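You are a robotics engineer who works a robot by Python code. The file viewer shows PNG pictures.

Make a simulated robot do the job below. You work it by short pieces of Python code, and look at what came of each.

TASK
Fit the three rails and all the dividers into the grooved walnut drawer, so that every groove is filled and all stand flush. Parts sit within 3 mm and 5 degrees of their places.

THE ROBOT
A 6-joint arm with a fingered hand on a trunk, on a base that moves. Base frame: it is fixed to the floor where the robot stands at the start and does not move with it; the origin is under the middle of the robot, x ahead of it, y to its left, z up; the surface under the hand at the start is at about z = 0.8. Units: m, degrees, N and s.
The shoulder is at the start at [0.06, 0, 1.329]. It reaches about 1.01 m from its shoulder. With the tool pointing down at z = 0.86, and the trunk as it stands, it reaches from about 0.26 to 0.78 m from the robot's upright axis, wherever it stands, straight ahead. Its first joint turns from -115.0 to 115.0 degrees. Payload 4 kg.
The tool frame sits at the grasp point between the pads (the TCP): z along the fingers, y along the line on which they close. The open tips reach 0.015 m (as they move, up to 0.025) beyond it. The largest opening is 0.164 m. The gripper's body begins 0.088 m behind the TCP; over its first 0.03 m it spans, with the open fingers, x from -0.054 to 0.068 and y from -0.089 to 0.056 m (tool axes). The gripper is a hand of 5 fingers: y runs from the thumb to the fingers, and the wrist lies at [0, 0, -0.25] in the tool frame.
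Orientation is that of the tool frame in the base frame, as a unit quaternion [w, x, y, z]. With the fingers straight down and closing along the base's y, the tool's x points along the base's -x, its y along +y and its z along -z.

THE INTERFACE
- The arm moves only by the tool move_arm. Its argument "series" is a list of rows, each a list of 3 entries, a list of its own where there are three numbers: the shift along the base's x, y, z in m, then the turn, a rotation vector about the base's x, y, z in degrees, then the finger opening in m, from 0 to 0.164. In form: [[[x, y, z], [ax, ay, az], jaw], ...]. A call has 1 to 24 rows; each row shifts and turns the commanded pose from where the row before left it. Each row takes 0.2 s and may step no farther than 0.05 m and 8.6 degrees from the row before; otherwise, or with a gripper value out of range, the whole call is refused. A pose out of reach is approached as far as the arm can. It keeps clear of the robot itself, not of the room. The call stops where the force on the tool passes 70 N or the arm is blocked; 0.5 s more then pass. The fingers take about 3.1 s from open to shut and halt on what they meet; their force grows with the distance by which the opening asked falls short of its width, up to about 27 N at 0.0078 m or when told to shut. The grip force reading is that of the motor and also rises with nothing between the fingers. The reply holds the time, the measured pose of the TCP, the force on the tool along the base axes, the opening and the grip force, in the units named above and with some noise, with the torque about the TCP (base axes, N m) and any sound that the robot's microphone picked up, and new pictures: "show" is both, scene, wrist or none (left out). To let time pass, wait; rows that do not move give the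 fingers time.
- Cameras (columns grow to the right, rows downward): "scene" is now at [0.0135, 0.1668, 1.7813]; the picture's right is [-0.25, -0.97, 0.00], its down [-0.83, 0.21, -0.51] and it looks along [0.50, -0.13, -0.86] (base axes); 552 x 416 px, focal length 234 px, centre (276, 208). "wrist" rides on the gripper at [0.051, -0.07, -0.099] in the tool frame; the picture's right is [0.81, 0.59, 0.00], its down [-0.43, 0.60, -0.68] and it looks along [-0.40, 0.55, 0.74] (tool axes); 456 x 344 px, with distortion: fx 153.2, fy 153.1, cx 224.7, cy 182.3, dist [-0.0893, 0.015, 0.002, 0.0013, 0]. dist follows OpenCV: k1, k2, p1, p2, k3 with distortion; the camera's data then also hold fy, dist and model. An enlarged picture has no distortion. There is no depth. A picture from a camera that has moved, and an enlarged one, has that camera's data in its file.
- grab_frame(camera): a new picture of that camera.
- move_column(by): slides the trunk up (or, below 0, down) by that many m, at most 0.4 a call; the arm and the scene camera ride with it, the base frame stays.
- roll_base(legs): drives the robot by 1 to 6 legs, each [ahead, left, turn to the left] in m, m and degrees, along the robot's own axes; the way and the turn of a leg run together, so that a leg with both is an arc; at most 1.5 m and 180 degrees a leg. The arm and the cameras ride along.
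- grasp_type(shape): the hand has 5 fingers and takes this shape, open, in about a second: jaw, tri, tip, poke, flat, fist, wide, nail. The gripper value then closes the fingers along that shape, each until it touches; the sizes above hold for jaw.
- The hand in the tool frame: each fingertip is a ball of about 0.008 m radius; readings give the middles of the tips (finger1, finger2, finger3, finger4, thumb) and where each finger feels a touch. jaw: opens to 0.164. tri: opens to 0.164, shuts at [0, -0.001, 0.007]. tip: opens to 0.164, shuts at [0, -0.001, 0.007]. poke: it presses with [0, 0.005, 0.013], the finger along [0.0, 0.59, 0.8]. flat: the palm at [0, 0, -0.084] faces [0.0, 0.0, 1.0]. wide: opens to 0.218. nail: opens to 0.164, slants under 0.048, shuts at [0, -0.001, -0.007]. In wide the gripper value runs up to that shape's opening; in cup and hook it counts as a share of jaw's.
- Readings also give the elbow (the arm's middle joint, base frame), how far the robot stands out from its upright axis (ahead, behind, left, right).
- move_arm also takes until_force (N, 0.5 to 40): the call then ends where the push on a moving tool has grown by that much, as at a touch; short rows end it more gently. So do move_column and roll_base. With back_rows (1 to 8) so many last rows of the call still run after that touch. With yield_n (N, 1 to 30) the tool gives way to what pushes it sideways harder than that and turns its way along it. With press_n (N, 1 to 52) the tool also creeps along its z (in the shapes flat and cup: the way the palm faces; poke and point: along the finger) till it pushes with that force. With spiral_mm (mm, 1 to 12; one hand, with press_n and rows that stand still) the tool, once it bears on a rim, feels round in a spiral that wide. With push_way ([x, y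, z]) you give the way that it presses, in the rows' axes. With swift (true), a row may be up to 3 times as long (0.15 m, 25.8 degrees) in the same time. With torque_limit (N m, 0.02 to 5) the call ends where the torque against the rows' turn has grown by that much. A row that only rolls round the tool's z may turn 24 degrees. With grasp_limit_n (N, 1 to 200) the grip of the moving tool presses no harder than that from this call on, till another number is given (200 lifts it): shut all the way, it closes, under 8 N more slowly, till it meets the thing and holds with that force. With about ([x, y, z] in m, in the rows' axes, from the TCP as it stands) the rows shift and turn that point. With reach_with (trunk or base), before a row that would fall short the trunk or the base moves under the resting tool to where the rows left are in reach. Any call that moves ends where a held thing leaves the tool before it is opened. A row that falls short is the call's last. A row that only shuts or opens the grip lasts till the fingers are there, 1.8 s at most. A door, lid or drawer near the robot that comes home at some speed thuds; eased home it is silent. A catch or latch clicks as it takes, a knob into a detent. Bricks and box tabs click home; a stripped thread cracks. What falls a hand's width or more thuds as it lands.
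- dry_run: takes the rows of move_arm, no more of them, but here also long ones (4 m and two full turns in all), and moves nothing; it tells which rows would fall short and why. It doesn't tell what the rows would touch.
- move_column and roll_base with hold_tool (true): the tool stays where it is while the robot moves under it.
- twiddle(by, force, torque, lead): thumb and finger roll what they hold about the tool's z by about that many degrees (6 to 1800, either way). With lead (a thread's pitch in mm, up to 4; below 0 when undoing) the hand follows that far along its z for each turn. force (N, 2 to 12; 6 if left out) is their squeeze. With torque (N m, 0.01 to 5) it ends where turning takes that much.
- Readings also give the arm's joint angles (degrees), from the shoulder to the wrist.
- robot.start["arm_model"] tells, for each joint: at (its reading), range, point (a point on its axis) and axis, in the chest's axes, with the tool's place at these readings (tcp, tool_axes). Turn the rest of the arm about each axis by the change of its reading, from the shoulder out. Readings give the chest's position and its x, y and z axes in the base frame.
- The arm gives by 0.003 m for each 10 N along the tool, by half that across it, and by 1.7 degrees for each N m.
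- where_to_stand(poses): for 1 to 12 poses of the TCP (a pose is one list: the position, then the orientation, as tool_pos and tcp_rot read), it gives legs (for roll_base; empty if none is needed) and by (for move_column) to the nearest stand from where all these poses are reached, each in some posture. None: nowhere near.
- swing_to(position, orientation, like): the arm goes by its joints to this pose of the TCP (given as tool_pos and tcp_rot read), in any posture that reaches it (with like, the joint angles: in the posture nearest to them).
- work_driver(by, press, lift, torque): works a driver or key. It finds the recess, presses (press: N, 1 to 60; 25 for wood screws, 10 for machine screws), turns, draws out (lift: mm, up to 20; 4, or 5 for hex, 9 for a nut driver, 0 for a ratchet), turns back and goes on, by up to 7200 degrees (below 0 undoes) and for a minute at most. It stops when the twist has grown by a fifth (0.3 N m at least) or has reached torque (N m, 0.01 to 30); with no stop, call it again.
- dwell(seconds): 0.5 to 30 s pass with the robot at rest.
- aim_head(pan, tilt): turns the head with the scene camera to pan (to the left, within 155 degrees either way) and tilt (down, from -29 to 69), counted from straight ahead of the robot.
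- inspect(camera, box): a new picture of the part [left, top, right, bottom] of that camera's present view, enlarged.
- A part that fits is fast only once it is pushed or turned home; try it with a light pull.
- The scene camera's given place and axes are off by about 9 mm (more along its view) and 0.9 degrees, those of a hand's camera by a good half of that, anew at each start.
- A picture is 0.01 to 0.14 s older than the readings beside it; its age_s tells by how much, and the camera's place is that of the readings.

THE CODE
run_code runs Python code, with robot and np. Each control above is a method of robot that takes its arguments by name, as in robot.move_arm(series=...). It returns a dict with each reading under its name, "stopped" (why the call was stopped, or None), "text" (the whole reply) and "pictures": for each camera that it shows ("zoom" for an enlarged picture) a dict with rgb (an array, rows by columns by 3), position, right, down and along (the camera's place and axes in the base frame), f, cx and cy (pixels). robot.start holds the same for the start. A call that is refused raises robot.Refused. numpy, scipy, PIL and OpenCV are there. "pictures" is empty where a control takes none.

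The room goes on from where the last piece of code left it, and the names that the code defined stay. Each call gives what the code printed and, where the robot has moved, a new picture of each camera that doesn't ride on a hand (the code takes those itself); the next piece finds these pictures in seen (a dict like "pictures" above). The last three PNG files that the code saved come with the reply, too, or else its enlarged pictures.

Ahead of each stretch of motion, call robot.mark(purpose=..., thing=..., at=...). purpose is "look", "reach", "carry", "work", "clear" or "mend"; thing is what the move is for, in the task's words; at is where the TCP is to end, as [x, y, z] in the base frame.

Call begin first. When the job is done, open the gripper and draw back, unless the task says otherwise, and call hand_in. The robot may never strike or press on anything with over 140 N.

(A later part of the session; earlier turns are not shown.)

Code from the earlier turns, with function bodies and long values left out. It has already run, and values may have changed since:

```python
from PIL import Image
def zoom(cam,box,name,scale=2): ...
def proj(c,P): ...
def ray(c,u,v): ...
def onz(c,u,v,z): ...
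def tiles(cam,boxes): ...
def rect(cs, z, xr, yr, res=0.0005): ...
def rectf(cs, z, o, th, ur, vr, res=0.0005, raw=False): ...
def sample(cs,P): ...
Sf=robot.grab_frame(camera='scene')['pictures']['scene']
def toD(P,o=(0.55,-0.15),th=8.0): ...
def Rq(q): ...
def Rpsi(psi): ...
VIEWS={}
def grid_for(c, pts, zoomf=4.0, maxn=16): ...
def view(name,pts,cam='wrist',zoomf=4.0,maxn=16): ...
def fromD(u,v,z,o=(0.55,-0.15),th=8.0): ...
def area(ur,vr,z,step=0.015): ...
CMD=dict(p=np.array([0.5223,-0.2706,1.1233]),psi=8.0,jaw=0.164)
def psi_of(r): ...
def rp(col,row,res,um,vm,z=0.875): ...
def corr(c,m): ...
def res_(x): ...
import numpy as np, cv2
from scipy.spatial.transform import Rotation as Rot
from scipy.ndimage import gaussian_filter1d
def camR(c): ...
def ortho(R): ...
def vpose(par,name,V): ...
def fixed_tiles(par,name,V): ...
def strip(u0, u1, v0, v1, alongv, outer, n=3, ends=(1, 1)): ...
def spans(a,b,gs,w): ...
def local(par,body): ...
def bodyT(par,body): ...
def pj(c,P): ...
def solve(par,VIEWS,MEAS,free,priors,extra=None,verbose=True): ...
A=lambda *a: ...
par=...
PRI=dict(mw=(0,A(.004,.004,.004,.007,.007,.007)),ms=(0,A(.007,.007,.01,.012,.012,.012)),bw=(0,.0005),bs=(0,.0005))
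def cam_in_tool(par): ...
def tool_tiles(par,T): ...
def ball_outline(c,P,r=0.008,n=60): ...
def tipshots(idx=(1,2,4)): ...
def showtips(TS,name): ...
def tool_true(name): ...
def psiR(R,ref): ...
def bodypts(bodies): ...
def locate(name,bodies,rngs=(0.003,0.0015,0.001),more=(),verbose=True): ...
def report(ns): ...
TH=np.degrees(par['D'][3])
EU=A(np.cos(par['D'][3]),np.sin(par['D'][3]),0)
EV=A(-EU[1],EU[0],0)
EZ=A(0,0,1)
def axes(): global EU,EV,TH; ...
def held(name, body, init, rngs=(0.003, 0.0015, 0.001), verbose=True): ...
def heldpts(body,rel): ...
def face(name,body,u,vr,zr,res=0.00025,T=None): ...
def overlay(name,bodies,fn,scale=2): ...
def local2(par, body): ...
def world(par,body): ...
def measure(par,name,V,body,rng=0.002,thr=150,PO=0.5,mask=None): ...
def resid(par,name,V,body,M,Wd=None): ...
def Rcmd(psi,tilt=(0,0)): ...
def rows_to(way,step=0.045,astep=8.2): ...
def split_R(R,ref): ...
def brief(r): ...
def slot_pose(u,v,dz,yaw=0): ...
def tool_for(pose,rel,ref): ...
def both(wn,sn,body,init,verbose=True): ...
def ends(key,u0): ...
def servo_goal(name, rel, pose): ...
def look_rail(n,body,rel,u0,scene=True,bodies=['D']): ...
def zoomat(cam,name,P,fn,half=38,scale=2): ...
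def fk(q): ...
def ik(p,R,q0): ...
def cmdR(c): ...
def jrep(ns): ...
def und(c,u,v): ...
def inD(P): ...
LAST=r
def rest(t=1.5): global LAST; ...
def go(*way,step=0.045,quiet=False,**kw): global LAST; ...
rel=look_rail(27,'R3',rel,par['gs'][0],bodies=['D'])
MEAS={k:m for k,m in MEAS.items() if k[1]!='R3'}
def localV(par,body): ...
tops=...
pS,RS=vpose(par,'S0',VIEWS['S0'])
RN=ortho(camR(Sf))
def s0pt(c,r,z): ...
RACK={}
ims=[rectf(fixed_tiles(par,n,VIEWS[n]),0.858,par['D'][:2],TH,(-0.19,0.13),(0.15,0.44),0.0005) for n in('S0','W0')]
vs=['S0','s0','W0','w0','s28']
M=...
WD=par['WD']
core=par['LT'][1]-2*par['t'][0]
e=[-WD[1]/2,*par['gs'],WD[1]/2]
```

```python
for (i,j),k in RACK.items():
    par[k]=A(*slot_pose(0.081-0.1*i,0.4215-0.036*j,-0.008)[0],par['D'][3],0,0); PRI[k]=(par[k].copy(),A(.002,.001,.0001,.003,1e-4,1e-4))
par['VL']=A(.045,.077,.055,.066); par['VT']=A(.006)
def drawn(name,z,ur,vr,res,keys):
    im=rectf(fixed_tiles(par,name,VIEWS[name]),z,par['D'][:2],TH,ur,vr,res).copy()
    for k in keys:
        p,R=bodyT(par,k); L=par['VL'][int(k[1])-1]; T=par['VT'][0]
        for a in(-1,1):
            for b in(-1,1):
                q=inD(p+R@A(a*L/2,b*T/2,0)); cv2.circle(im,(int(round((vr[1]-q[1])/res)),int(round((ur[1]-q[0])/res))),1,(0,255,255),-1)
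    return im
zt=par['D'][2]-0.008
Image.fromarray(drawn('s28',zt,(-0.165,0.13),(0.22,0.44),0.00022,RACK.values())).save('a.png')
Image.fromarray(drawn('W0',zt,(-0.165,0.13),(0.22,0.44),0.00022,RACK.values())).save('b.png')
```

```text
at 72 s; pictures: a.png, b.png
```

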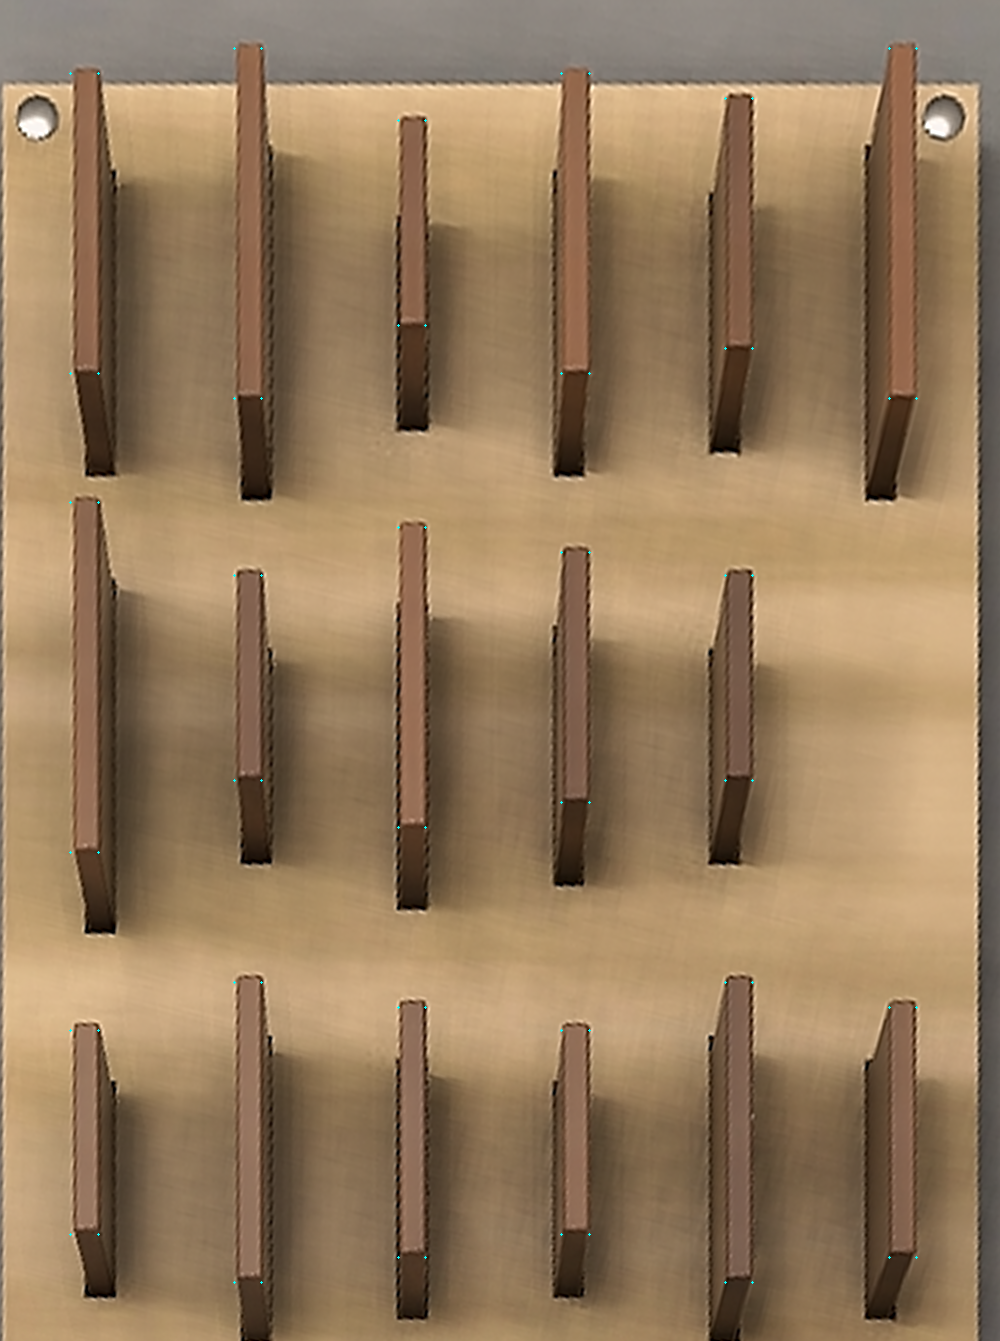

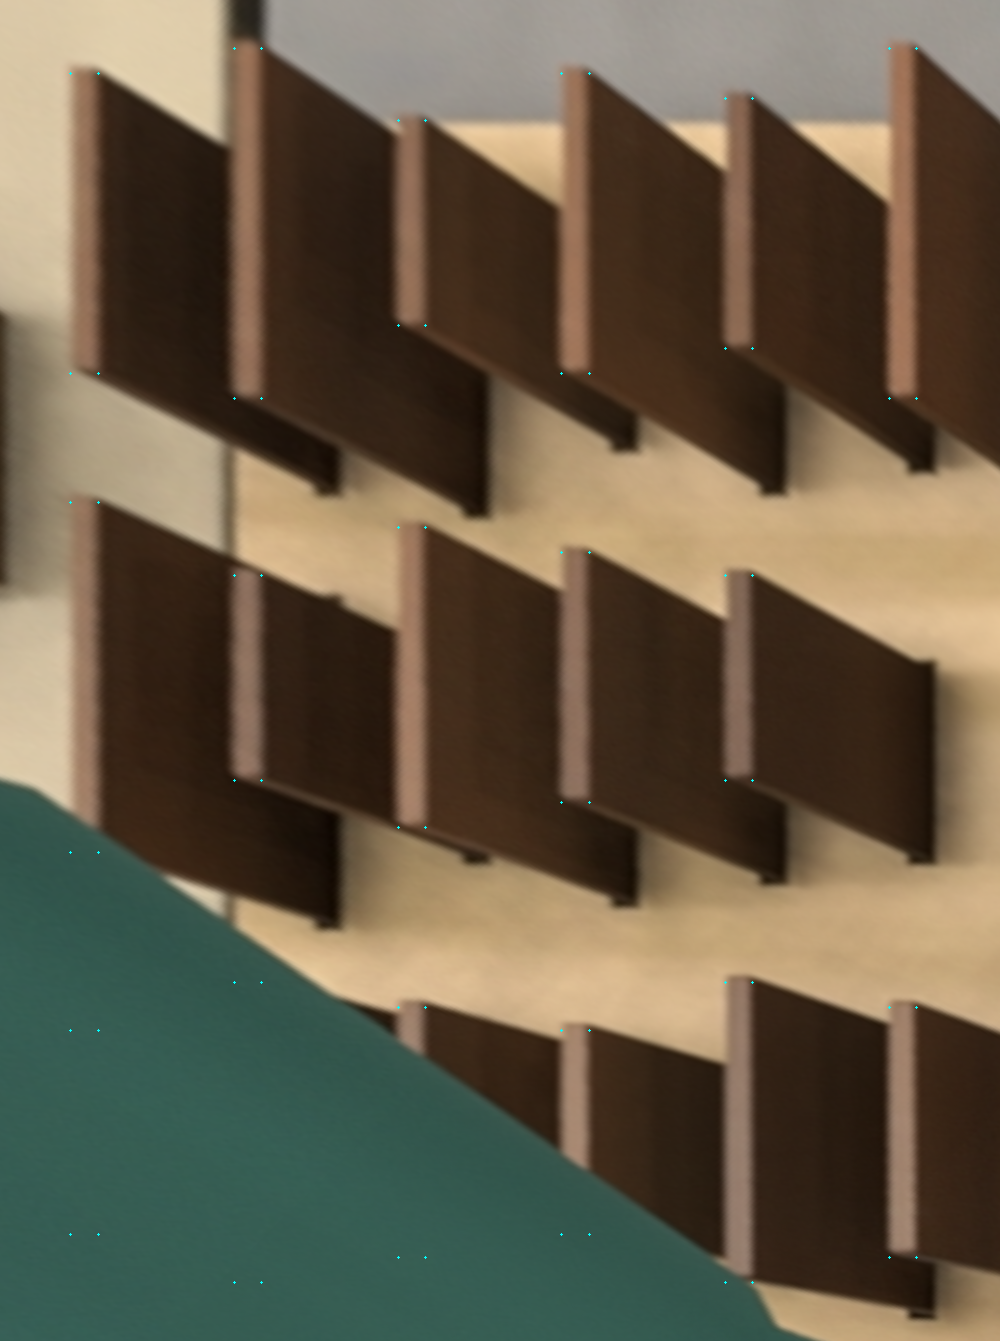

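```python
for (i,j),k in RACK.items():
    par[k]=A(*slot_pose(0.0819-0.1*i,0.4215-0.036*j,-0.008)[0],par['D'][3],0,0); PRI[k]=(par[k].copy(),A(.002,.001,.0001,.003,1e-4,1e-4))
pt,Rt=tool_true('w27'); ims=[]
for cam,n,idx,half in(('scene','s27',0,20),('scene','s27',4,20),('wrist','w27',0,45)):
    P=pt+Rt@np.array(LAST['fingertips'][idx]); V=VIEWS[n]; p,R=vpose(par,n,V); c=dict(V['full'],position=p,right=R[:,0],down=R[:,1],along=R[:,2])
    u,v=proj(c,P); t=tiles(cam,[[u-half,v-half*.755,u+half,v+half*.755]])[0]; ct=dict(t,position=p,right=R[:,0],down=R[:,1],along=R[:,2])
    im=t['rgb'].copy()
    for u,v in proj(ct,ball_outline(ct,P.copy(),n=40)): cv2.circle(im,(int(u),int(v)),1,(255,0,0),-1)
    for dz in(0,-0.008): cv2.circle(im,tuple(int(x) for x in proj(ct,P+dz*EZ)),2,(255,255,0),-1)
    ims.append(cv2.resize(im,(552,416)))
Image.fromarray(np.hstack(ims)).save('a.png')
```

```text
at 72 s; pictures: a.png
```

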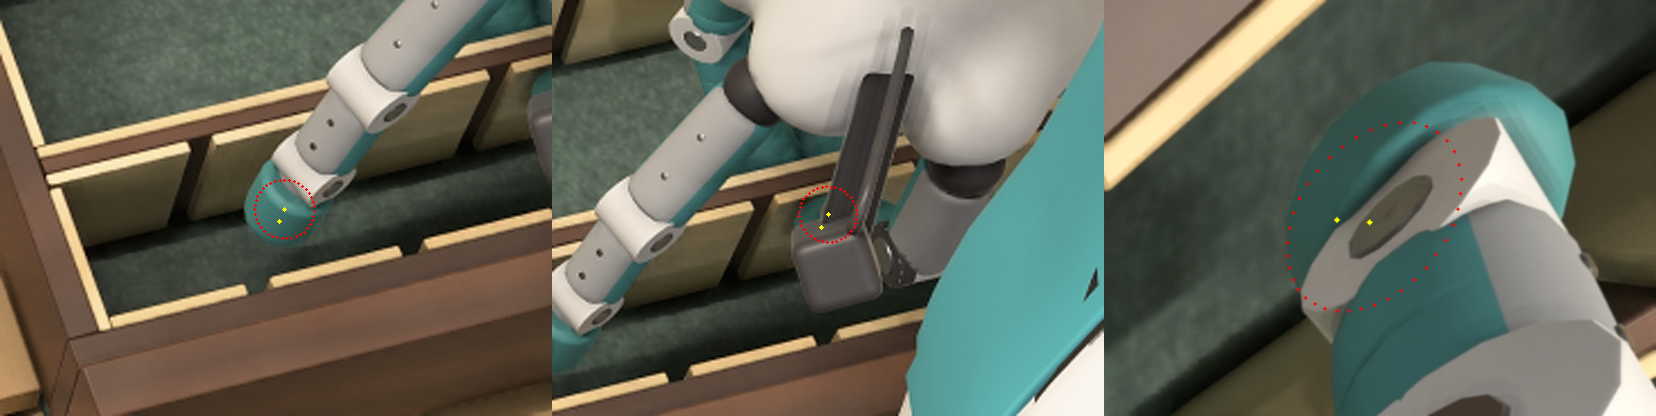

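```python
robot.mark(purpose='clear',thing='far rail',at=list(map(float,CMD['p']+0.05*EZ)))
r=go(dict(jaw=0.024,now=True))
r=go(dict(p=CMD['p']+0.055*EZ,tilt=(0,0),step=0.02))
b0=LAST['robot x, y, heading']; c0=LAST['chest position']
k=RACK[(2,5)]; gV=par[k][:3]+0.0022*EV+0.0005*EZ
robot.mark(purpose='reach',thing='divider',at=list(map(float,gV)))
r=robot.roll_base(legs=[[-0.06,0,0]]); LAST=r; b1=r['robot x, y, heading']; print(b0,b1,c0,r['chest position'],r['chest axes'],r['stopped'])
dth=b1[2]-b0[2]; Rz=Rot.from_euler('z',dth,degrees=True).as_matrix()
CMD['p']=Rz@(CMD['p']-A(b0[0],b0[1],0))+A(b1[0],b1[1],0); CMD['psi']+=dth; brief(r)
OFF=A(0,0.0015,0)
r=go(dict(p=gV+0.04*EZ-0.05*EV-OFF,psi=TH-10,jaw=0.019),dict(p=gV+0.024*EZ-OFF,psi=TH,jaw=0.019,step=0.03),dict(n=1))
print(r['joint angles'],r['fingertips'])
v=view('w29',np.vstack([bodypts([RACK[q] for q in RACK if q[0]>=1 and q[1]>=3]),bodypts(['D'])]),zoomf=3.0)
Image.fromarray(v['full']['rgb']).resize((912,688)).save('b.png')
par['d_w29']=np.zeros(6)
overlay('w29',['D']+list(RACK.values()),'a.png')
```

```text
t 73.2 stop None pos [0.4768, -0.1794, 0.8622] err [-1.9  2.5 -0. ] psi -82.30 tilt [0.15 1.39] F [-0.4, 1.0, 1.4] M [-0.05, 0.01, 0.01] gap 0.0232 grip 0.0 idle [ 108.   -8. -111.  -10.] 
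t 74.3 stop None pos [0.4749, -0.1795, 0.9168] err [-3.8  2.4 -0.4] psi -82.30 tilt [ 0.01 -0.16] F [0.3, 0.4, 0.5] M [0.02, 0.04, 0.0] gap 0.0235 grip 0.0 idle [ 112.  -10. -113.  -10.] 
[0.0818, -0.0403, 7.9] [0.0237, -0.0437, 7.8] [0.0832, -0.0382, 1.2088] [0.0255, -0.0477, 1.2093] [[0.9902, 0.1398, -0.0006], [-0.1398, 0.9902, -0.0001], [0.0006, 0.0002, 1.0]] None
t 75.7 stop None pos [0.4168, -0.1884, 0.9165] err [-3.5 -2.4 -0.7] psi -82.30 tilt [ 0.01 -0.16] F [0.3, -0.5, 0.1] M [-0.04, -0.03, 0.01] gap 0.0234 grip 0.1 idle [ 112.  -10. -113.  -10.] 
t 79.3 stop None pos [0.4027, 0.0525, 0.8802] err [-3.3 -0.9 -2.1] psi 8.49 tilt [0.23 0.02] F [-0.9, 1.0, -0.4] M [-0.01, 0.02, 0.0] gap 0.019 grip 0.0 idle [ 112.  -10. -113.  -10.] 
[-7.7, 25.3, 0.0, 139.3, 1.1, 15.3, -83.7] [[0.1119, -0.0363, -0.01], [0.0102, 0.0146, 0.007], [-0.0104, 0.014, 0.0056], [-0.1131, -0.0359, -0.01], [-0.0004, -0.018, 0.0075]]
at 79 s; pictures: scene, b.png, a.png
```

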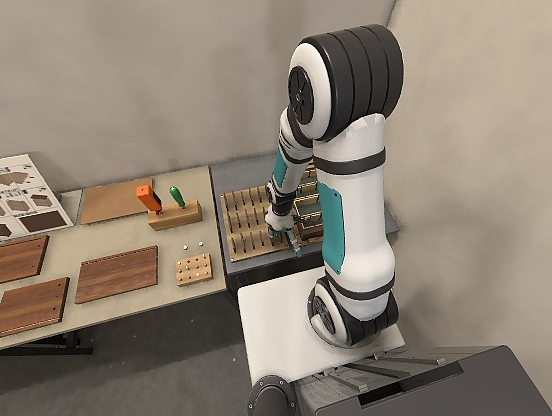

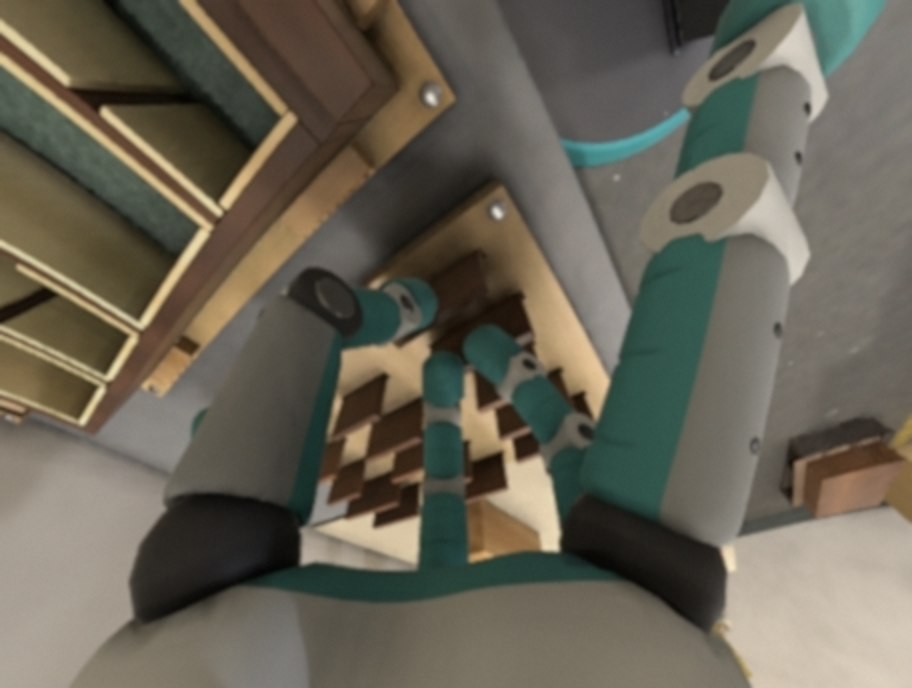

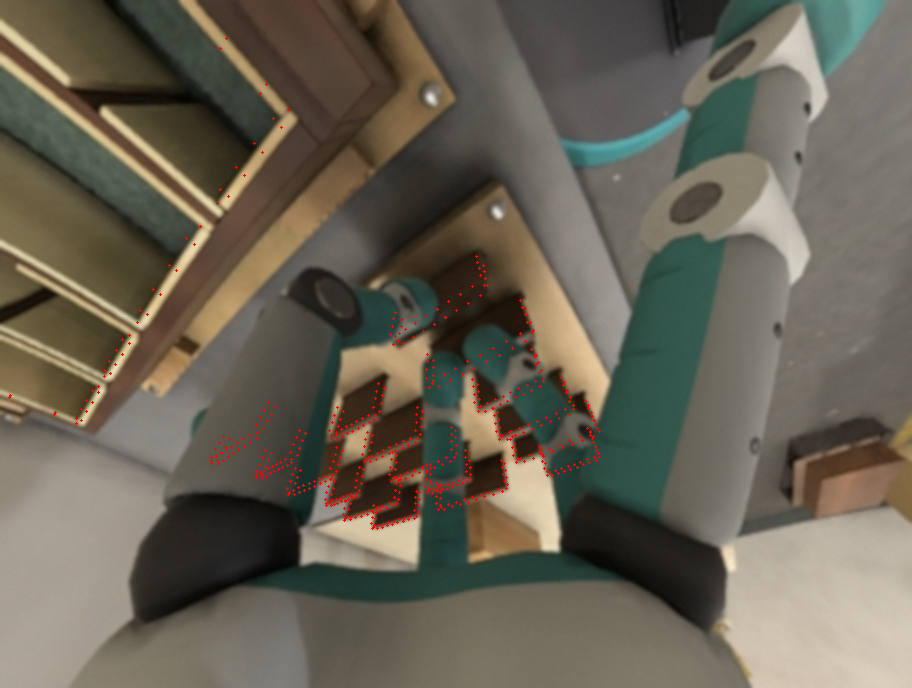

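```python
CH_p=np.array(LAST['chest position'])
DSD=A(.0015,.0015,.0015,.0025,.0025,.0025)
p,R=locate('w29',['D','R1','R3'],rngs=(0.004,0.002,0.001))
near=[RACK[q] for q in [(2,5),(2,4),(1,4),(1,3),(2,3)]]
for k in near:
    M=measure(par,'w29',VIEWS['w29'],k,0.0015); kk=world(par,k)[4][M[:,0].astype(int)]; l=local2(par,k)[M[:,0].astype(int)]
    print(k,[(tuple(int(x) for x in l[i,3:9]),round(M[i,6]*1e3,2)) for i in range(len(M))])
p,R=locate('w29',['D','R1','R3']+near,rngs=(0.001,0.001))
print('to go',inD(gV)-inD(p))
def zover(name,P,bodies,fn,half=50,M=None):
    V=VIEWS[name]; p,R=vpose(par,name,V); c=dict(V['full'],position=p,right=R[:,0],down=R[:,1],along=R[:,2])
    u,v=proj(c,np.array(P)); h,w=V['full']['rgb'].shape[:2]; hh=half*0.755
    u=np.clip(u,half,w-half); v=np.clip(v,hh,h-hh)
    t=tiles(V['cam'],[[u-half,v-hh,u+half,v+hh]])[0]; ct=dict(t,position=p,right=R[:,0],down=R[:,1],along=R[:,2])
    im=cv2.resize(t['rgb'],None,fx=2,fy=2,interpolation=cv2.INTER_CUBIC); im=(255*(im/255.)**0.75).astype(np.uint8)
    for b in bodies:
        P_=world(par,b)[0]; M=measure(par,name,V,b,0.001); got=set(M[:,0].astype(int))
        uv,z=pj(ct,P_)
        for i,(u,v) in enumerate(uv*2):
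            if z[i]>0.02 and i in got: cv2.circle(im,(int(u),int(v)),2,(0,255,0),-1)
            elif z[i]>0.02 and b[0]=='V': cv2.circle(im,(int(u),int(v)),1,(255,0,0),-1)
    if fn: Image.fromarray(im).save(fn)
    return im
zover('w29',gV,near,'a.png');
```

```text
w29/D n44 0.12; w29/R1 n11 0.15; w29/R3 n16 0.05;
w29 tool [0.4038 0.0534 0.8809] -cmd [-2.15 -0.09 -1.34] -read [1.11 0.86 0.72] dpsi -0.01 tilt [-0.11  0.3 ] sd [0.05 0.14 0.16 1.23 0.54 0.23]
V3r25 [((0, -1, 0, 0, 0, 1), np.float64(-0.95)), ((0, 1, 0, 0, 0, 1), np.float64(-0.43)), ((0, 1, 0, 0, 0, 1), np.float64(-0.37)), ((0, 1, 0, 0, 0, 1), np.float64(-0.45)), ((0, 1, 0, 0, 0, 1), np.float64(0.13)), ((0, 1, 0, 0, 0, 1), np.float64(-0.31)), ((0, 1, 0, 0, 0, 1), np.float64(-0.31)), ((0, 1, 0, 0, 0, 1), np.float64(-0.27)), ((1, 0, 0, 0, 0, 1), np.float64(0.54)), ((0, 1, 0, -1, 0, 0), np.float64(0.32)), ((0, 1, 0, -1, 0, 0), np.float64(-0.7)), ((0, 1, 0, -1, 0, 0), np.float64(-0.28))]
V4r24 [((0, -1, 0, 0, 0, 1), np.float64(-0.67)), ((-1, 0, 0, 0, 0, 1), np.float64(-0.78)), ((0, 1, 0, 0, 0, 1), np.float64(-0.05)), ((0, 1, 0, -1, 0, 0), np.float64(-0.81)), ((0, 1, 0, -1, 0, 0), np.float64(-0.43)), ((0, 1, 0, -1, 0, 0), np.float64(-0.45)), ((0, 1, 0, -1, 0, 0), np.float64(-0.4))]
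V1r14 [((0, -1, 0, 0, 0, 1), np.float64(-0.41)), ((0, -1, 0, 0, 0, 1), np.float64(-0.44)), ((0, -1, 0, 0, 0, 1), np.float64(-0.46)), ((0, -1, 0, 0, 0, 1), np.float64(-0.55)), ((0, -1, 0, 0, 0, 1), np.float64(-0.56)), ((0, -1, 0, 0, 0, 1), np.float64(-0.61)), ((0, -1, 0, 0, 0, 1), np.float64(-0.67)), ((0, -1, 0, 0, 0, 1), np.float64(-0.72)), ((-1, 0, 0, 0, 0, 1), np.float64(0.09)), ((1, 0, 0, 0, -1, 0), np.float64(-0.55)), ((1, 0, 0, 0, -1, 0), np.float64(-0.43)), ((1, 0, 0, 0, -1, 0), np.float64(-0.48)), ((1, 0, 0, 0, -1, 0), np.float64(-0.5)), ((0, 1, 0, 0, 0, 1), np.float64(0.04)), ((0, 1, 0, 0, 0, 1), np.float64(0.76)), ((0, 1, 0, 0, 0, 1), np.float64(-0.41)), ((0, 1, 0, 0, 0, 1), np.float64(-0.41)), ((0, 1, 0, 0, 0, 1), np.float64(-0.42)), ((0, 1, 0, 0, 0, 1), np.float64(-0.43)), ((0, 1, 0, 0, 0, 1), np.float64(-0.46)), ((0, 1, 0, 0, 0, 1), np.float64(-0.0)), ((1, 0, 0, 0, 0, 1), np.float64(0.9)), ((0, 1, 0, -1, 0, 0), np.float64(-0.69)), ((0, 1, 0, -1, 0, 0), np.float64(-0.64)), ((0, 1, 0, -1, 0, 0), np.float64(-0.65)), ((0, 1, 0, -1, 0, 0), np.float64(-0.61))]
V3r13 [((0, -1, 0, 0, 0, 1), np.float64(-0.31)), ((0, -1, 0, 0, 0, 1), np.float64(-0.32)), ((0, -1, 0, 0, 0, 1), np.float64(-0.38)), ((0, -1, 0, 0, 0, 1), np.float64(-0.43)), ((0, -1, 0, 0, 0, 1), np.float64(-0.43)), ((0, -1, 0, 0, 0, 1), np.float64(-0.47)), ((0, -1, 0, 0, 0, 1), np.float64(-0.58)), ((0, -1, 0, 0, 0, 1), np.float64(-0.58)), ((-1, 0, 0, 0, 0, 1), np.float64(0.03)), ((1, 0, 0, 0, -1, 0), np.float64(-0.49)), ((1, 0, 0, 0, -1, 0), np.float64(-0.34)), ((1, 0, 0, 0, -1, 0), np.float64(-0.31)), ((1, 0, 0, 0, -1, 0), np.float64(-0.38)), ((0, 1, 0, 0, 0, 1), np.float64(0.11)), ((0, 1, 0, 0, 0, 1), np.float64(0.14)), ((0, 1, 0, 0, 0, 1), np.float64(0.15)), ((0, 1, 0, 0, 0, 1), np.float64(0.15)), ((0, 1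, 0, 0, 0, 1), np.float64(-0.45)), ((0, 1, 0, 0, 0, 1), np.float64(-0.41)), ((0, 1, 0, 0, 0, 1), np.float64(-0.42)), ((0, 1, 0, 0, 0, 1), np.float64(-0.33)), ((1, 0, 0, 0, 0, 1), np.float64(1.21)), ((0, 1, 0, -1, 0, 0), np.float64(1.23)), ((0, 1, 0, -1, 0, 0), np.float64(-0.83)), ((0, 1, 0, -1, 0, 0), np.float64(-0.86)), ((0, 1, 0, -1, 0, 0), np.float64(-0.98))]
V1r23 [((0, -1, 0, 0, 0, 1), np.float64(-0.61)), ((0, -1, 0, 0, 0, 1), np.float64(-0.67)), ((0, -1, 0, 0, 0, 1), np.float64(-0.77)), ((1, 0, 0, 0, -1, 0), np.float64(0.13)), ((1, 0, 0, 0, -1, 0), np.float64(0.1)), ((1, 0, 0, 0, -1, 0), np.float64(0.11)), ((1, 0, 0, 0, -1, 0), np.float64(0.13)), ((0, 1, 0, 0, 0, 1), np.float64(0.18)), ((0, 1, 0, 0, 0, 1), np.float64(0.83)), ((0, 1, 0, 0, 0, 1), np.float64(-0.14)), ((1, 0, 0, 0, 0, 1), np.float64(0.66)), ((0, 1, 0, -1, 0, 0), np.float64(-0.53))]
w29/D n44 0.12; w29/R1 n11 0.19; w29/R3 n16 0.05; w29/V3r25 n11 0.59; w29/V4r24 n7 0.21; w29/V1r14 n24 0.72; w29/V3r13 n25 0.49; w29/V1r23 n12 0.41;
w29 tool [0.4037 0.0534 0.8808] -cmd [-2.23 -0.04 -1.41] -read [1.03 0.91 0.64] dpsi -0.02 tilt [-0.12  0.19] sd [0.04 0.07 0.07 0.41 0.3  0.2 ]
to go [ 0.00243142  0.00119719 -0.02258714]
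at 79 s; pictures: a.png
```

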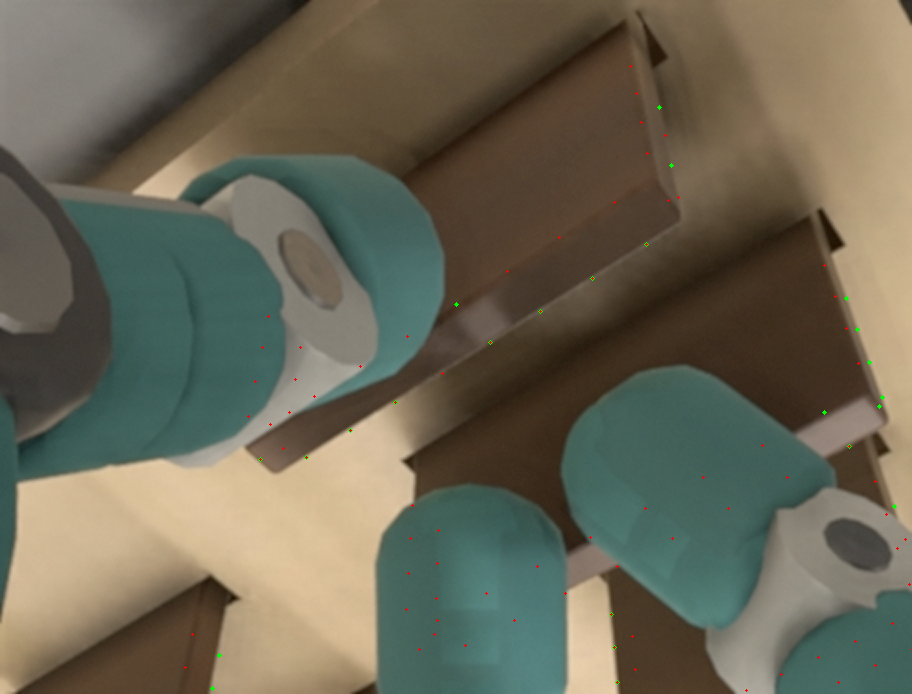

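```python
def resid(par,name,V,body,M,Wd=None):
    P,N,UP,hl,kind=Wd if Wd is not None else world(par,body); p,R=vpose(par,name,V); i=M[:,0].astype(int)
    d=M[:,1:4]@R.T; X=p+d*(((P[i]-p)*UP[i]).sum(1)/(d*UP[i]).sum(1))[:,None]
    bias=np.r_[par['bw' if V['cam']=='wrist' else 'bs'],0.0002,0,0,0][kind[i]]
    e=((X-P[i])*N[i]).sum(1)-bias/M[:,4]
    sig=np.hypot(0.00022/M[:,4],0.00004)*np.where(kind[i]==0,1,1.6)
    if body[0]=='V':
        a=abs((d*N[i]).sum(1)); b=abs((d*UP[i]).sum(1)); n=np.hypot(a,b); a/=n; b/=n; r_=par['VR'][0]
        e=e+np.where(kind[i]==5,r_*(a+b-1)/b,0.6*r_); sig=np.where(kind[i]==5,sig,2*sig)
    return e,sig
par['VR']=A(0.0008)
d=gV-p
r=go(dict(p=CMD['p']+d*A(1,1,0.3)),dict(p=CMD['p']+d,step=0.006),until_force=4)
assert not r['stopped']
r=go(dict(jaw=0.0,now=True),grasp_limit_n=2); print(r['fingertips'],r.get('touch'))
brief(rest(1.5)); print(LAST['fingertips'],LAST.get('touch'))
v=view('w30',np.vstack([bodypts(near),bodypts(['D'])]),zoomf=3.0)
p,R=locate('w30',['D','R1','R3']+near[1:],rngs=(0.003,0.0015,0.001))
print('to go',inD(gV)-inD(p))
zover('w30',gV,near,'a.png');
```

```text
t 80.7 stop None pos [0.4065, 0.0517, 0.8595] err [-1.7 -3.3 -0.2] psi 8.49 tilt [0.23 0.02] F [0.2, 0.4, -0.6] M [0.01, 0.0, 0.01] gap 0.019 grip 0.0 idle [ 112.  -10. -113.  -10.] 
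t 81.8 stop None pos [0.4064, 0.0517, 0.8593] err [-1.8 -3.3 -0.4] psi 8.49 tilt [0.23 0.02] F [-0.5, -0.2, -0.2] M [-0.01, 0.01, 0.01] gap 0.004 grip 1.9 idle [ 111.   -9. -110.   -8.] 
[[0.1109, -0.0353, -0.0089], [0.0071, 0.0087, 0.0073], [-0.0065, 0.0103, 0.007], [-0.1101, -0.0344, -0.0076], [-0.0009, -0.01, 0.0074]] [None, [0.0044, 0.0048, 0.0063], [-0.004, 0.0049, 0.007], None, [-0.0002, -0.0024, 0.0071]]
t 83.3 stop None pos [0.4064, 0.0518, 0.8594] err [-1.8 -3.2 -0.3] psi 8.49 tilt [0.23 0.02] F [-0.5, -0.1, 0.3] M [-0.01, -0.01, 0.0] gap 0.0041 grip 1.7 idle [ 106.   -5. -106.   -4.] 
[[0.1056, -0.0343, -0.0046], [0.0069, 0.0107, 0.0063], [-0.0065, 0.0103, 0.007], [-0.1061, -0.0343, -0.0045], [-0.0008, -0.009, 0.0063]] [None, [0.0046, 0.0065, 0.0074], [-0.0043, 0.0058, 0.0068], None, [-0.0001, -0.0031, 0.0074]]
w30/D n41 0.13; w30/R1 n8 0.31; w30/R3 n11 0.03; w30/V4r24 n11 0.28; w30/V1r14 n16 0.29; w30/V3r13 n21 0.46; w30/V1r23 n13 0.66;
w30 tool [0.4065 0.0527 0.8584] -cmd [-1.67 -2.27 -1.22] -read [ 0.13  0.92 -0.95] dpsi -0.01 tilt [-0.05  0.21] sd [0.04 0.07 0.07 0.44 0.33 0.21]
to go [-0.00023354  0.00228973 -0.00019458]
at 83 s; pictures: scene, a.png
```

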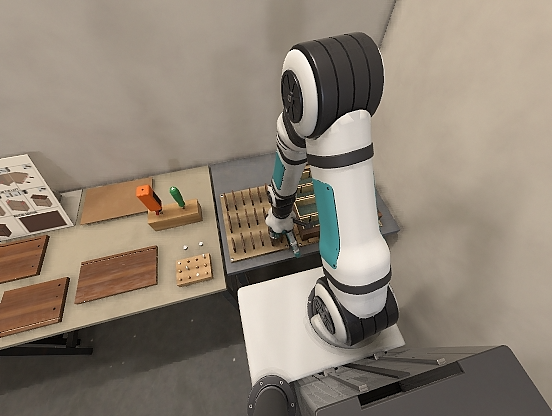

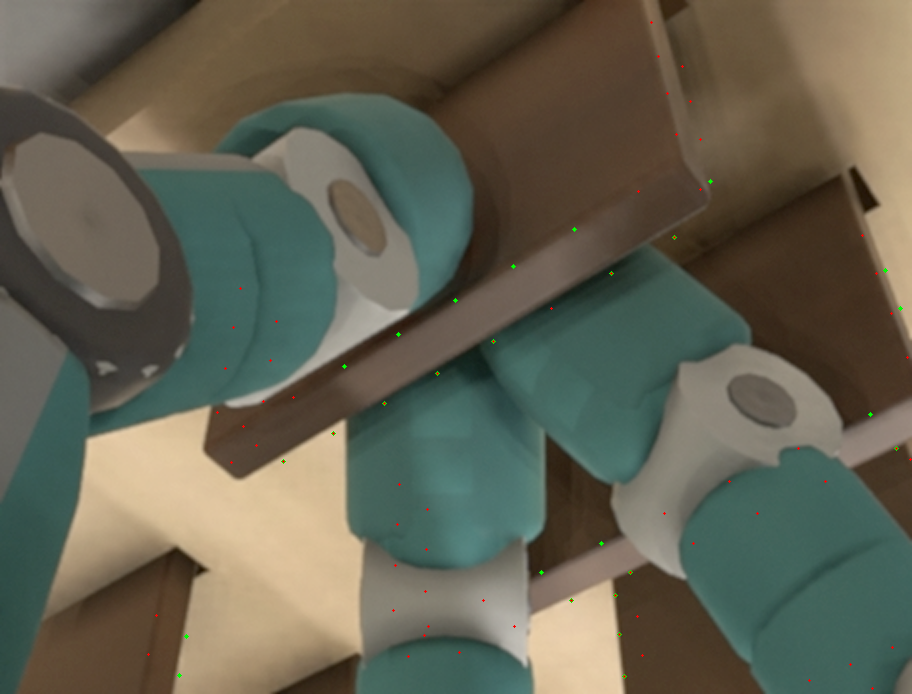

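```python
brief(rest(2.0)); print(LAST['fingertips'],LAST.get('touch'))
```

```text
t 85.3 stop None pos [0.4064, 0.0518, 0.8594] err [-1.8 -3.2 -0.3] psi 8.49 tilt [0.23 0.02] F [0.3, 0.4, 0.0] M [0.02, 0.03, 0.01] gap 0.0042 grip 2.1 idle [ 106.   -5. -106.   -4.] 
[[0.1056, -0.0343, -0.0046], [0.007, 0.0096, 0.0068], [-0.0065, 0.0103, 0.007], [-0.1061, -0.0343, -0.0045], [-0.0008, -0.009, 0.0063]] [None, [0.0043, 0.005, 0.007], [-0.0046, 0.0062, 0.0074], None, [0.0001, -0.0032, 0.0073]]
at 85 s; pictures: scene
```

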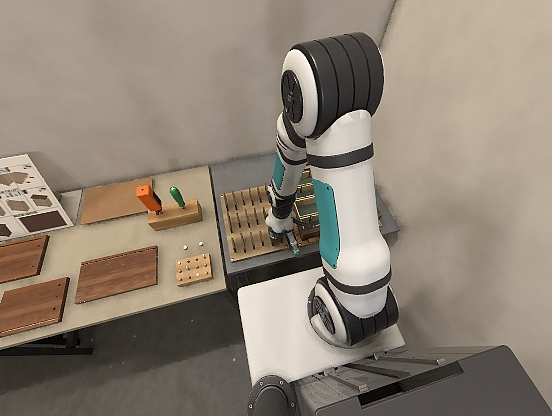

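```python
def lane_u(l):
    e=[-par['WD'][1]/2,inD(par['R3'][:3])[0],inD(par['R1'][:3])[0],inD(par['R2'][:3])[0],par['WD'][1]/2]
    c=[0,.003,.003,.003,0]
    return e[l-1]+c[l-1],e[l]-c[l]
def groove(l,v0):
    # ends of the groove pair: (u near, v near), (u far, v far)
    a,b=lane_u(l); B=['D','R3','R1','R2','D']
    off=lambda k: 0 if k=='D' else inD(par[k][:3])[1]
    return A(a,v0+off(B[l-1])),A(b,v0+off(B[l]))
def div_pose(l,v0,dz):
    n,f=groove(l,v0); m=(n+f)/2
    return slot_pose(m[0],m[1],dz,np.degrees(np.arctan2(f[1]-n[1],f[0]-n[0])))
robot.mark(purpose='carry',thing='divider',at=list(map(float,div_pose(3,par['g3'][0],0.005)[0])))
r=go(dict(p=CMD['p']+0.016*EZ,step=0.008),dict(p=CMD['p']+0.072*EZ,step=0.028)); print(r['fingertips'],r.get('touch'))
relV=(A(0,-0.001,0.0003),Rpsi(0).as_matrix().T)
def heldptsV(body,rel):
    l=local2(par,body+'_')[:,:3]; Rt=Rq(LAST['tcp_rot']).as_matrix()
    return (l@rel[1].T+rel[0])@Rt.T+LAST['tool_pos']
v=view('w31',heldptsV('V3',relV),zoomf=4.5); par['d_w31']=np.zeros(6); VIEWS['w31']['cmd']=dict(CMD); print(len(v['T']))
relV=held('w31','V3',relV,rngs=(0.003,0.002,0.0012,0.001))
zover('w31',par['V3_w31'][:3]-0.02*EZ,['V3_w31'],'a.png',55);
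```

```text
t 86.6 stop None pos [0.4045, 0.0538, 0.9321] err [-3.7 -1.2  0.4] psi 8.49 tilt [ 0.24 -0.1 ] F [0.1, -0.7, 0.7] M [0.03, 0.04, -0.02] gap 0.0042 grip 2.2 idle [ 105.   -5. -106.   -4.] 
[[0.1047, -0.0342, -0.005], [0.007, 0.0096, 0.0068], [-0.0065, 0.0103, 0.007], [-0.1061, -0.0343, -0.0045], [-0.0008, -0.009, 0.0063]] [None, [0.0034, 0.0049, 0.0067], [-0.0044, 0.0049, 0.0071], None, [0.0008, -0.0029, 0.0067]]
2
w31/V3_w31 n18 0.05;
V3_w31 world [0.4057 0.0511 0.9339] yaw-TH 0.55 roll/pitch [ 1.48 -1.01] in tool [ 0.8  -1.94 -2.22] long axis [ 0.53 57.28 -1.17] up [  0.83  -1.18 -57.28] sd [0.08 0.14 0.18 3.15 2.13 2.47]
at 87 s; pictures: scene, a.png
```

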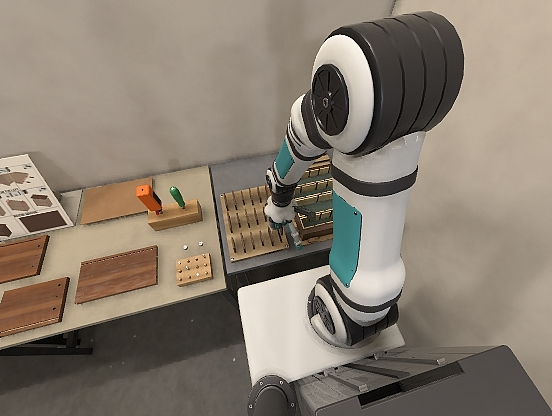

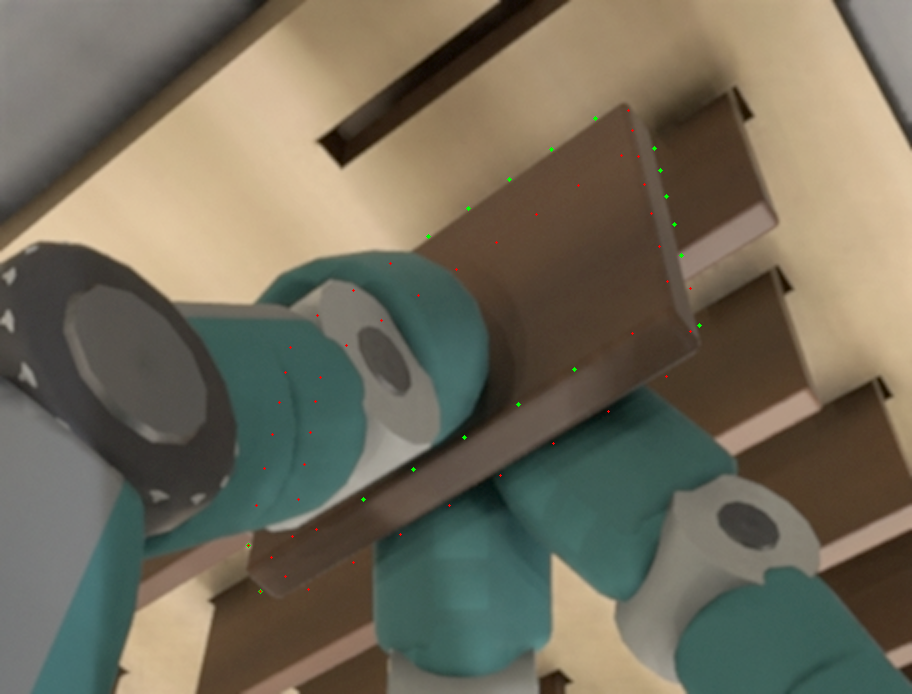

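```python
from scipy.signal import find_peaks
_measure0=globals().get('_measure0',measure)
def measure(par,name,V,body,rng=0.002,**kw):
    if body[0]!='V': return _measure0(par,name,V,body,rng,**kw)
    T=fixed_tiles(par,name,V); P,N,UP,hl,kind=world(par,body); p,R=vpose(par,name,V); l=local2(par,body)
    s=np.arange(-rng-0.0025,rng+0.0025+1e-9,0.00005); out=[]; k0=50
    for i in range(len(P)):
        up=UP[i]; dv=P[i]-p; dv=dv/np.linalg.norm(dv)
        if dv@up>-0.08: continue
        if kind[i]==5 and dv@N[i]<0.02: continue
        if kind[i]==6 and dv@N[i]>-0.1: continue
        a_,b_=abs(dv@N[i]),abs(dv@up); n=np.hypot(a_,b_); a_/=n; b_/=n
        exp=-(par['VR'][0]*(a_+b_-1)/b_ if kind[i]==5 else 0.6*par['VR'][0])
        tg=np.cross(up,N[i]); Q=P[i]+(s[:,None,None]+exp)*N[i]+np.linspace(-hl[i],hl[i],9)[None,:,None]*tg
        best=None
        for t in T:
            uv,z=pj(t,Q[[0,0,-1,-1],[0,-1,0,-1]]); h,w=t['rgb'].shape[:2]
            if z.min()<=0.02: continue
            m=min(uv[:,0].min(),w-uv[:,0].max(),uv[:,1].min(),h-uv[:,1].max())
            if m>2 and (best is None or (t['f'],m)>best[0]): best=((t['f'],m),t)
        if best is None: continue
        t=best[1]; uv,_=pj(t,Q); uv=(uv-0.5).astype(np.float32)
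        im=cv2.remap(t['rgb'],uv[...,0],uv[...,1],cv2.INTER_LINEAR).astype(float)
        a,_=pj(t,np.array([P[i],P[i]+0.001*N[i],P[i]+0.001*tg])); e1=a[1]-a[0]; e2=a[2]-a[0]
        ppm=abs(e1[0]*e2[1]-e1[1]*e2[0])/np.linalg.norm(e2)
        if ppm<0.4: continue
        col=im.mean(1); sg=max(0.7/ppm,0.12)/0.05
        D=gaussian_filter1d(col,sg,axis=0,order=1,mode='nearest')
        if kind[i]==5:
            ch=D-D.mean(1,keepdims=True); dg=np.sqrt((D**2).sum(1)+4*(ch**2).sum(1))
        else: dg=-D.mean(1)
        off=int(min(2.4,max(0.7,2.0/ppm))/0.05); cand=[]
        topedge=l[i,8]>0.5
        for k in find_peaks(dg[k0:-k0])[0]+k0:
            ci=col[k-off]; co=col[k+off]
            if ci[0]<1.1*ci[1] or ci[0]<1.12*ci[2] or ci[0]>200 or ci[1]>0.9*ci[0]: continue
            teal=co[1]>co[0]*1.25 and co[2]>co[0]*1.22
            if teal and not(topedge and kind[i]==5 and V['cam']=='wrist'): continue
            if kind[i]==5:
                dd=ci-co; con=np.sqrt((dd**2).sum()+4*((dd-dd.mean())**2).sum())
                if con<20: continue
            else:
                con=(ci-co).mean()
                if con<14 or co[0]<1.15*co[1]: continue
            if im[k-off,:,0].std()>12 or (im[k+off].std(0).max()>0.35*con+3): continue
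            cand.append((dg[k]*np.exp(-0.5*(s[k]/(0.8*rng))**2),k,con))
        if not cand: continue
        _,k,con=max(cand); a_,b_,c_=dg[k-1:k+2]; ss=s[k]+0.00005*0.5*(a_-c_)/(a_-2*b_+c_)
        X=P[i]+(ss+exp)*N[i]; d=R.T@(X-p)
        out.append((i,*(d/np.linalg.norm(d)),ppm,con,ss))
    return np.array(out).reshape(-1,7)
def localV(par,body):
    L=par['VL'][int(body[1])-1]; T=par['VT'][0]; H=par['VH'][0]; o=[]; inrack=body[2]=='r'
    us=np.linspace(-L/2+.004,L/2-.004,9)
    for s in(-1,1):
        for u in us:
            for kind in(5,6): o.append((u,s*T/2,0,0,s,0,0,0,1,.0017,kind))
        for v in(-.001,.001):
            for kind in(5,6): o.append((s*L/2,v,0,s,0,0,0,0,1,.0008,kind))
        for z in(-.003,-.007,-.012,-.018,-.025,-.032,-.039,-.045):
            if inrack and z<-.035: continue
            for e in(-1,1):
                o.append((e*L/2,s*T/2,z,e,0,0,0,s,0,.0017,5))
                o.append((e*L/2,s*T/2,z,0,s,0,e,0,0,.0017,5))
        if not inrack:
            for u in us: o.append((u,s*T/2,-H,0,0,-1,0,s,0,.0017,5))
            for v in(-.001,.001): o.append((s*L/2,v,-H,0,0,-1,s,0,0,.0008,5))
    return np.array(o,float)
def show_res(name,key,rng=0.001):
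    M=measure(par,name,VIEWS[name],key,rng); l=local2(par,key)[M[:,0].astype(int)]; G={}
    e=resid(par,name,VIEWS[name],key,M)[0]
    for i in range(len(M)): G.setdefault(tuple(int(x) for x in l[i,3:9])+(int(l[i,10]),),[]).append(round(float(e[i])*1e3,2))
    for k,x in G.items(): print(' ',name,k,x)
relV=(A(0,-0.0008,0.0),Rpsi(0).as_matrix().T)
relV=held('w31','V3',relV,rngs=(0.003,0.002,0.0012,0.001)); show_res('w31','V3_w31')
zover('w31',par['V3_w31'][:3]-0.02*EZ,['V3_w31'],'a.png',55);
```

```text
w31/V3_w31 n29 0.11;
V3_w31 world [0.4058 0.0509 0.9338] yaw-TH 0.40 roll/pitch [ 1.75 -0.91] in tool [ 0.75 -2.18 -2.12] long axis [ 0.38 57.28 -1.45] up [  0.73  -1.45 -57.27] sd [0.06 0.11 0.14 2.96 1.56 1.89]
  w31 (0, -1, 0, 0, 0, 1, 6) [-0.22, -0.24, -0.2, -0.29, -0.35]
  w31 (1, 0, 0, 0, -1, 0, 5) [-0.5]
  w31 (0, 0, -1, 0, -1, 0, 5) [0.02, 0.01, 0.01, -0.04, -0.06]
  w31 (0, 0, -1, -1, 0, 0, 5) [0.23]
  w31 (0, 1, 0, 0, 0, 1, 5) [0.01, -0.08, -0.08, -0.02, -0.12, -0.02, -0.38]
  w31 (1, 0, 0, 0, 0, 1, 5) [0.05, 0.08]
  w31 (0, 1, 0, -1, 0, 0, 5) [-0.04, 0.67, -0.48, 0.18, -0.04, -0.05, -0.0, -0.08]
at 87 s; pictures: a.png
```

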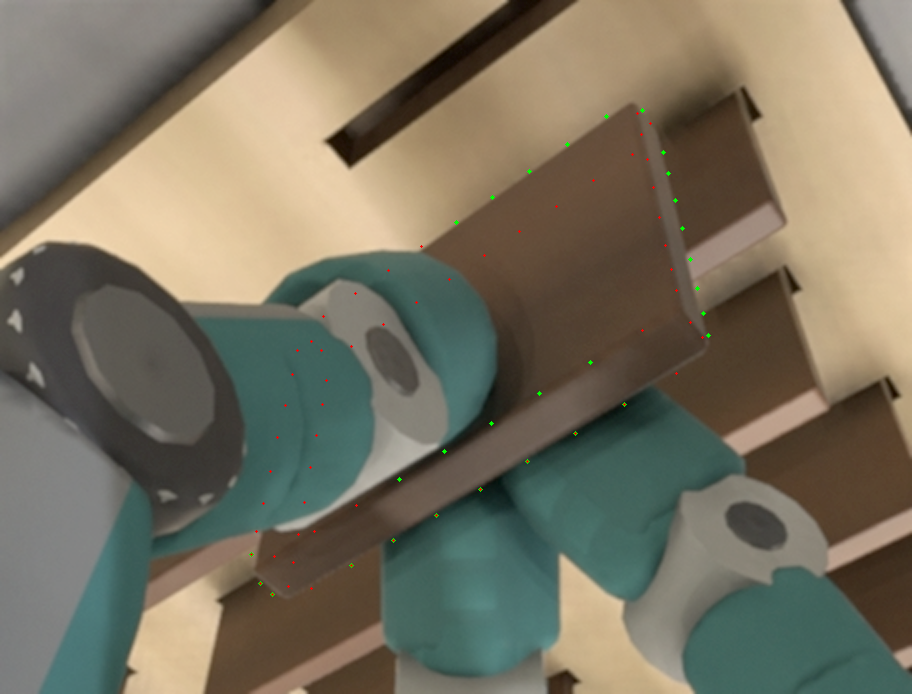

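```python
par['VL']=A(.0458,.0778,.0558,.0668)
relV=held('w31','V3',relV,rngs=(0.0012,0.001))
OFF=A(-0.0015,-0.002,-0.0008)
lane,v0=3,par['g3'][0]
g=tool_for(div_pose(lane,v0,0.0545),relV,8); g['p']=g['p']-OFF; print(g)
r=go(dict(g,p=g['p']+0.008*EZ+0.012*EV),dict(g,n=2)); rest(2.0); print(LAST['fingertips'],LAST['joint angles'])
FIX=['D','R1','R2','R3']
def look_div(n,cls,rel,scene=True):
    hp=heldptsV(cls,rel); c=hp.mean(0); wp=bodypts(FIX); wp=wp[np.linalg.norm((wp-c)[:,:2],axis=1)<0.17]
    V=view('w%s'%n,wp,zoomf=2.6,maxn=7); V['T']+=tiles('wrist',grid_for(V['full'],hp,4.5,3)); V['cmd']=dict(CMD)
    if scene:
        V=view('s%s'%n,np.vstack([hp,hp,hp,wp]),'scene',6.0,maxn=2); V['cmd']=dict(CMD); par['d_s%s'%n]=np.zeros(6); PRI['d_s%s'%n]=(0,DSD*2)
look_div(32,'V3',relV)
locate('w32',FIX,rngs=(0.003,0.0015,0.001))
for rng in (0.003,0.0015,0.001): solve(par,VIEWS,{('s32',b):measure(par,'s32',VIEWS['s32'],b,rng) for b in FIX},['d_s32'],PRI,verbose=rng<0.0012)
relV=held('w32','V3',relV,rngs=(0.002,0.0012,0.001)); show_res('w32','V3_w32'); show_res('s32','V3_w32',0.0015)
zover('w32',par['V3_w32'][:3]-0.025*EZ,['V3_w32']+FIX,'a.png',55); zover('s32',par['V3_w32'][:3]-0.025*EZ,['V3_w32']+FIX,'b.png',25);
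```

```text
w31/V3_w31 n26 0.14;
V3_w31 world [0.4058 0.0515 0.9329] yaw-TH 0.14 roll/pitch [ 1.46 -1.54] in tool [ 0.64 -1.54 -1.16] long axis [ 0.12 57.28 -1.15] up [  1.37  -1.15 -57.27] sd [0.08 0.12 0.15 3.08 1.6  2.27]
{'p': array([ 0.57659153, -0.06227065,  0.91984444]), 'psi': np.float64(7.938186099735617), 'tilt': array([-1.32890562,  1.19437005])}
t 89.0 stop None pos [0.5742, -0.0628, 0.9194] err [-2.4 -0.5 -0.4] psi 8.15 tilt [-1.1   0.96] F [0.5, 0.2, 0.9] M [0.04, 0.01, -0.02] gap 0.0041 grip 2.1 idle [ 105.   -5. -106.   -4.] 
[[0.1047, -0.0342, -0.005], [0.007, 0.0096, 0.0068], [-0.0065, 0.0103, 0.007], [-0.1061, -0.0343, -0.0045], [-0.0008, -0.009, 0.0063]] [10.4, 34.1, 0.0, 111.0, -1.9, 35.7, -98.9]
w32/D n43 0.12; w32/R1 n32 0.06; w32/R2 n43 0.07; w32/R3 n17 0.11;
w32 tool [ 0.575  -0.0632  0.9184] -cmd [-1.58 -0.9  -1.49] -read [ 0.82 -0.27 -1.05] dpsi 0.16 tilt [-1.02 -1.03] sd [0.06 0.09 0.03 0.44 0.32 0.2 ]
s32/D n60 0.04; s32/R1 n24 0.12; s32/R2 n32 0.06; s32/R3 n38 0.08;
w32/V3_w32 n27 0.13;
V3_w32 world [ 0.5753 -0.0639  0.9184] yaw-TH 0.01 roll/pitch [-0.03  0.47] in tool [-0.16 -0.76 -0.01] long axis [ 0.29 57.29 -0.84] up [  0.69  -0.84 -57.29] sd [0.08 0.11 0.15 2.77 1.57 2.8 ]
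  w32 (0, -1, 0, 0, 0, 1, 6) [-0.13, -0.12, -0.24, -0.3, -0.38]
  w32 (0, 0, -1, 0, -1, 0, 5) [0.04, 0.02, -0.02, -0.16, 0.06]
  w32 (0, 1, 0, 0, 0, 1, 5) [-0.32, 0.01, -0.04, -0.02, 0.04, -0.01, 0.04, -0.12, -0.11]
  w32 (1, 0, 0, 0, 0, 1, 5) [0.02, 0.01]
  w32 (0, 1, 0, -1, 0, 0, 5) [-0.03, -0.13, 0.25, 0.2, -0.18, -0.06]
  s32 (0, -1, 0, 0, 0, 1, 5) [0.56, 0.51, 0.46, 0.33, 0.29, 0.1]
  s32 (0, -1, 0, -1, 0, 0, 5) [0.32, 0.41, 1.22, 1.06, 0.51, 0.47, 0.59]
  s32 (0, 0, -1, -1, 0, 0, 5) [-0.41, -0.72]
  s32 (1, 0, 0, 0, 0, 1, 5) [-0.21, -0.03]
at 91 s; pictures: scene, a.png, b.png
```

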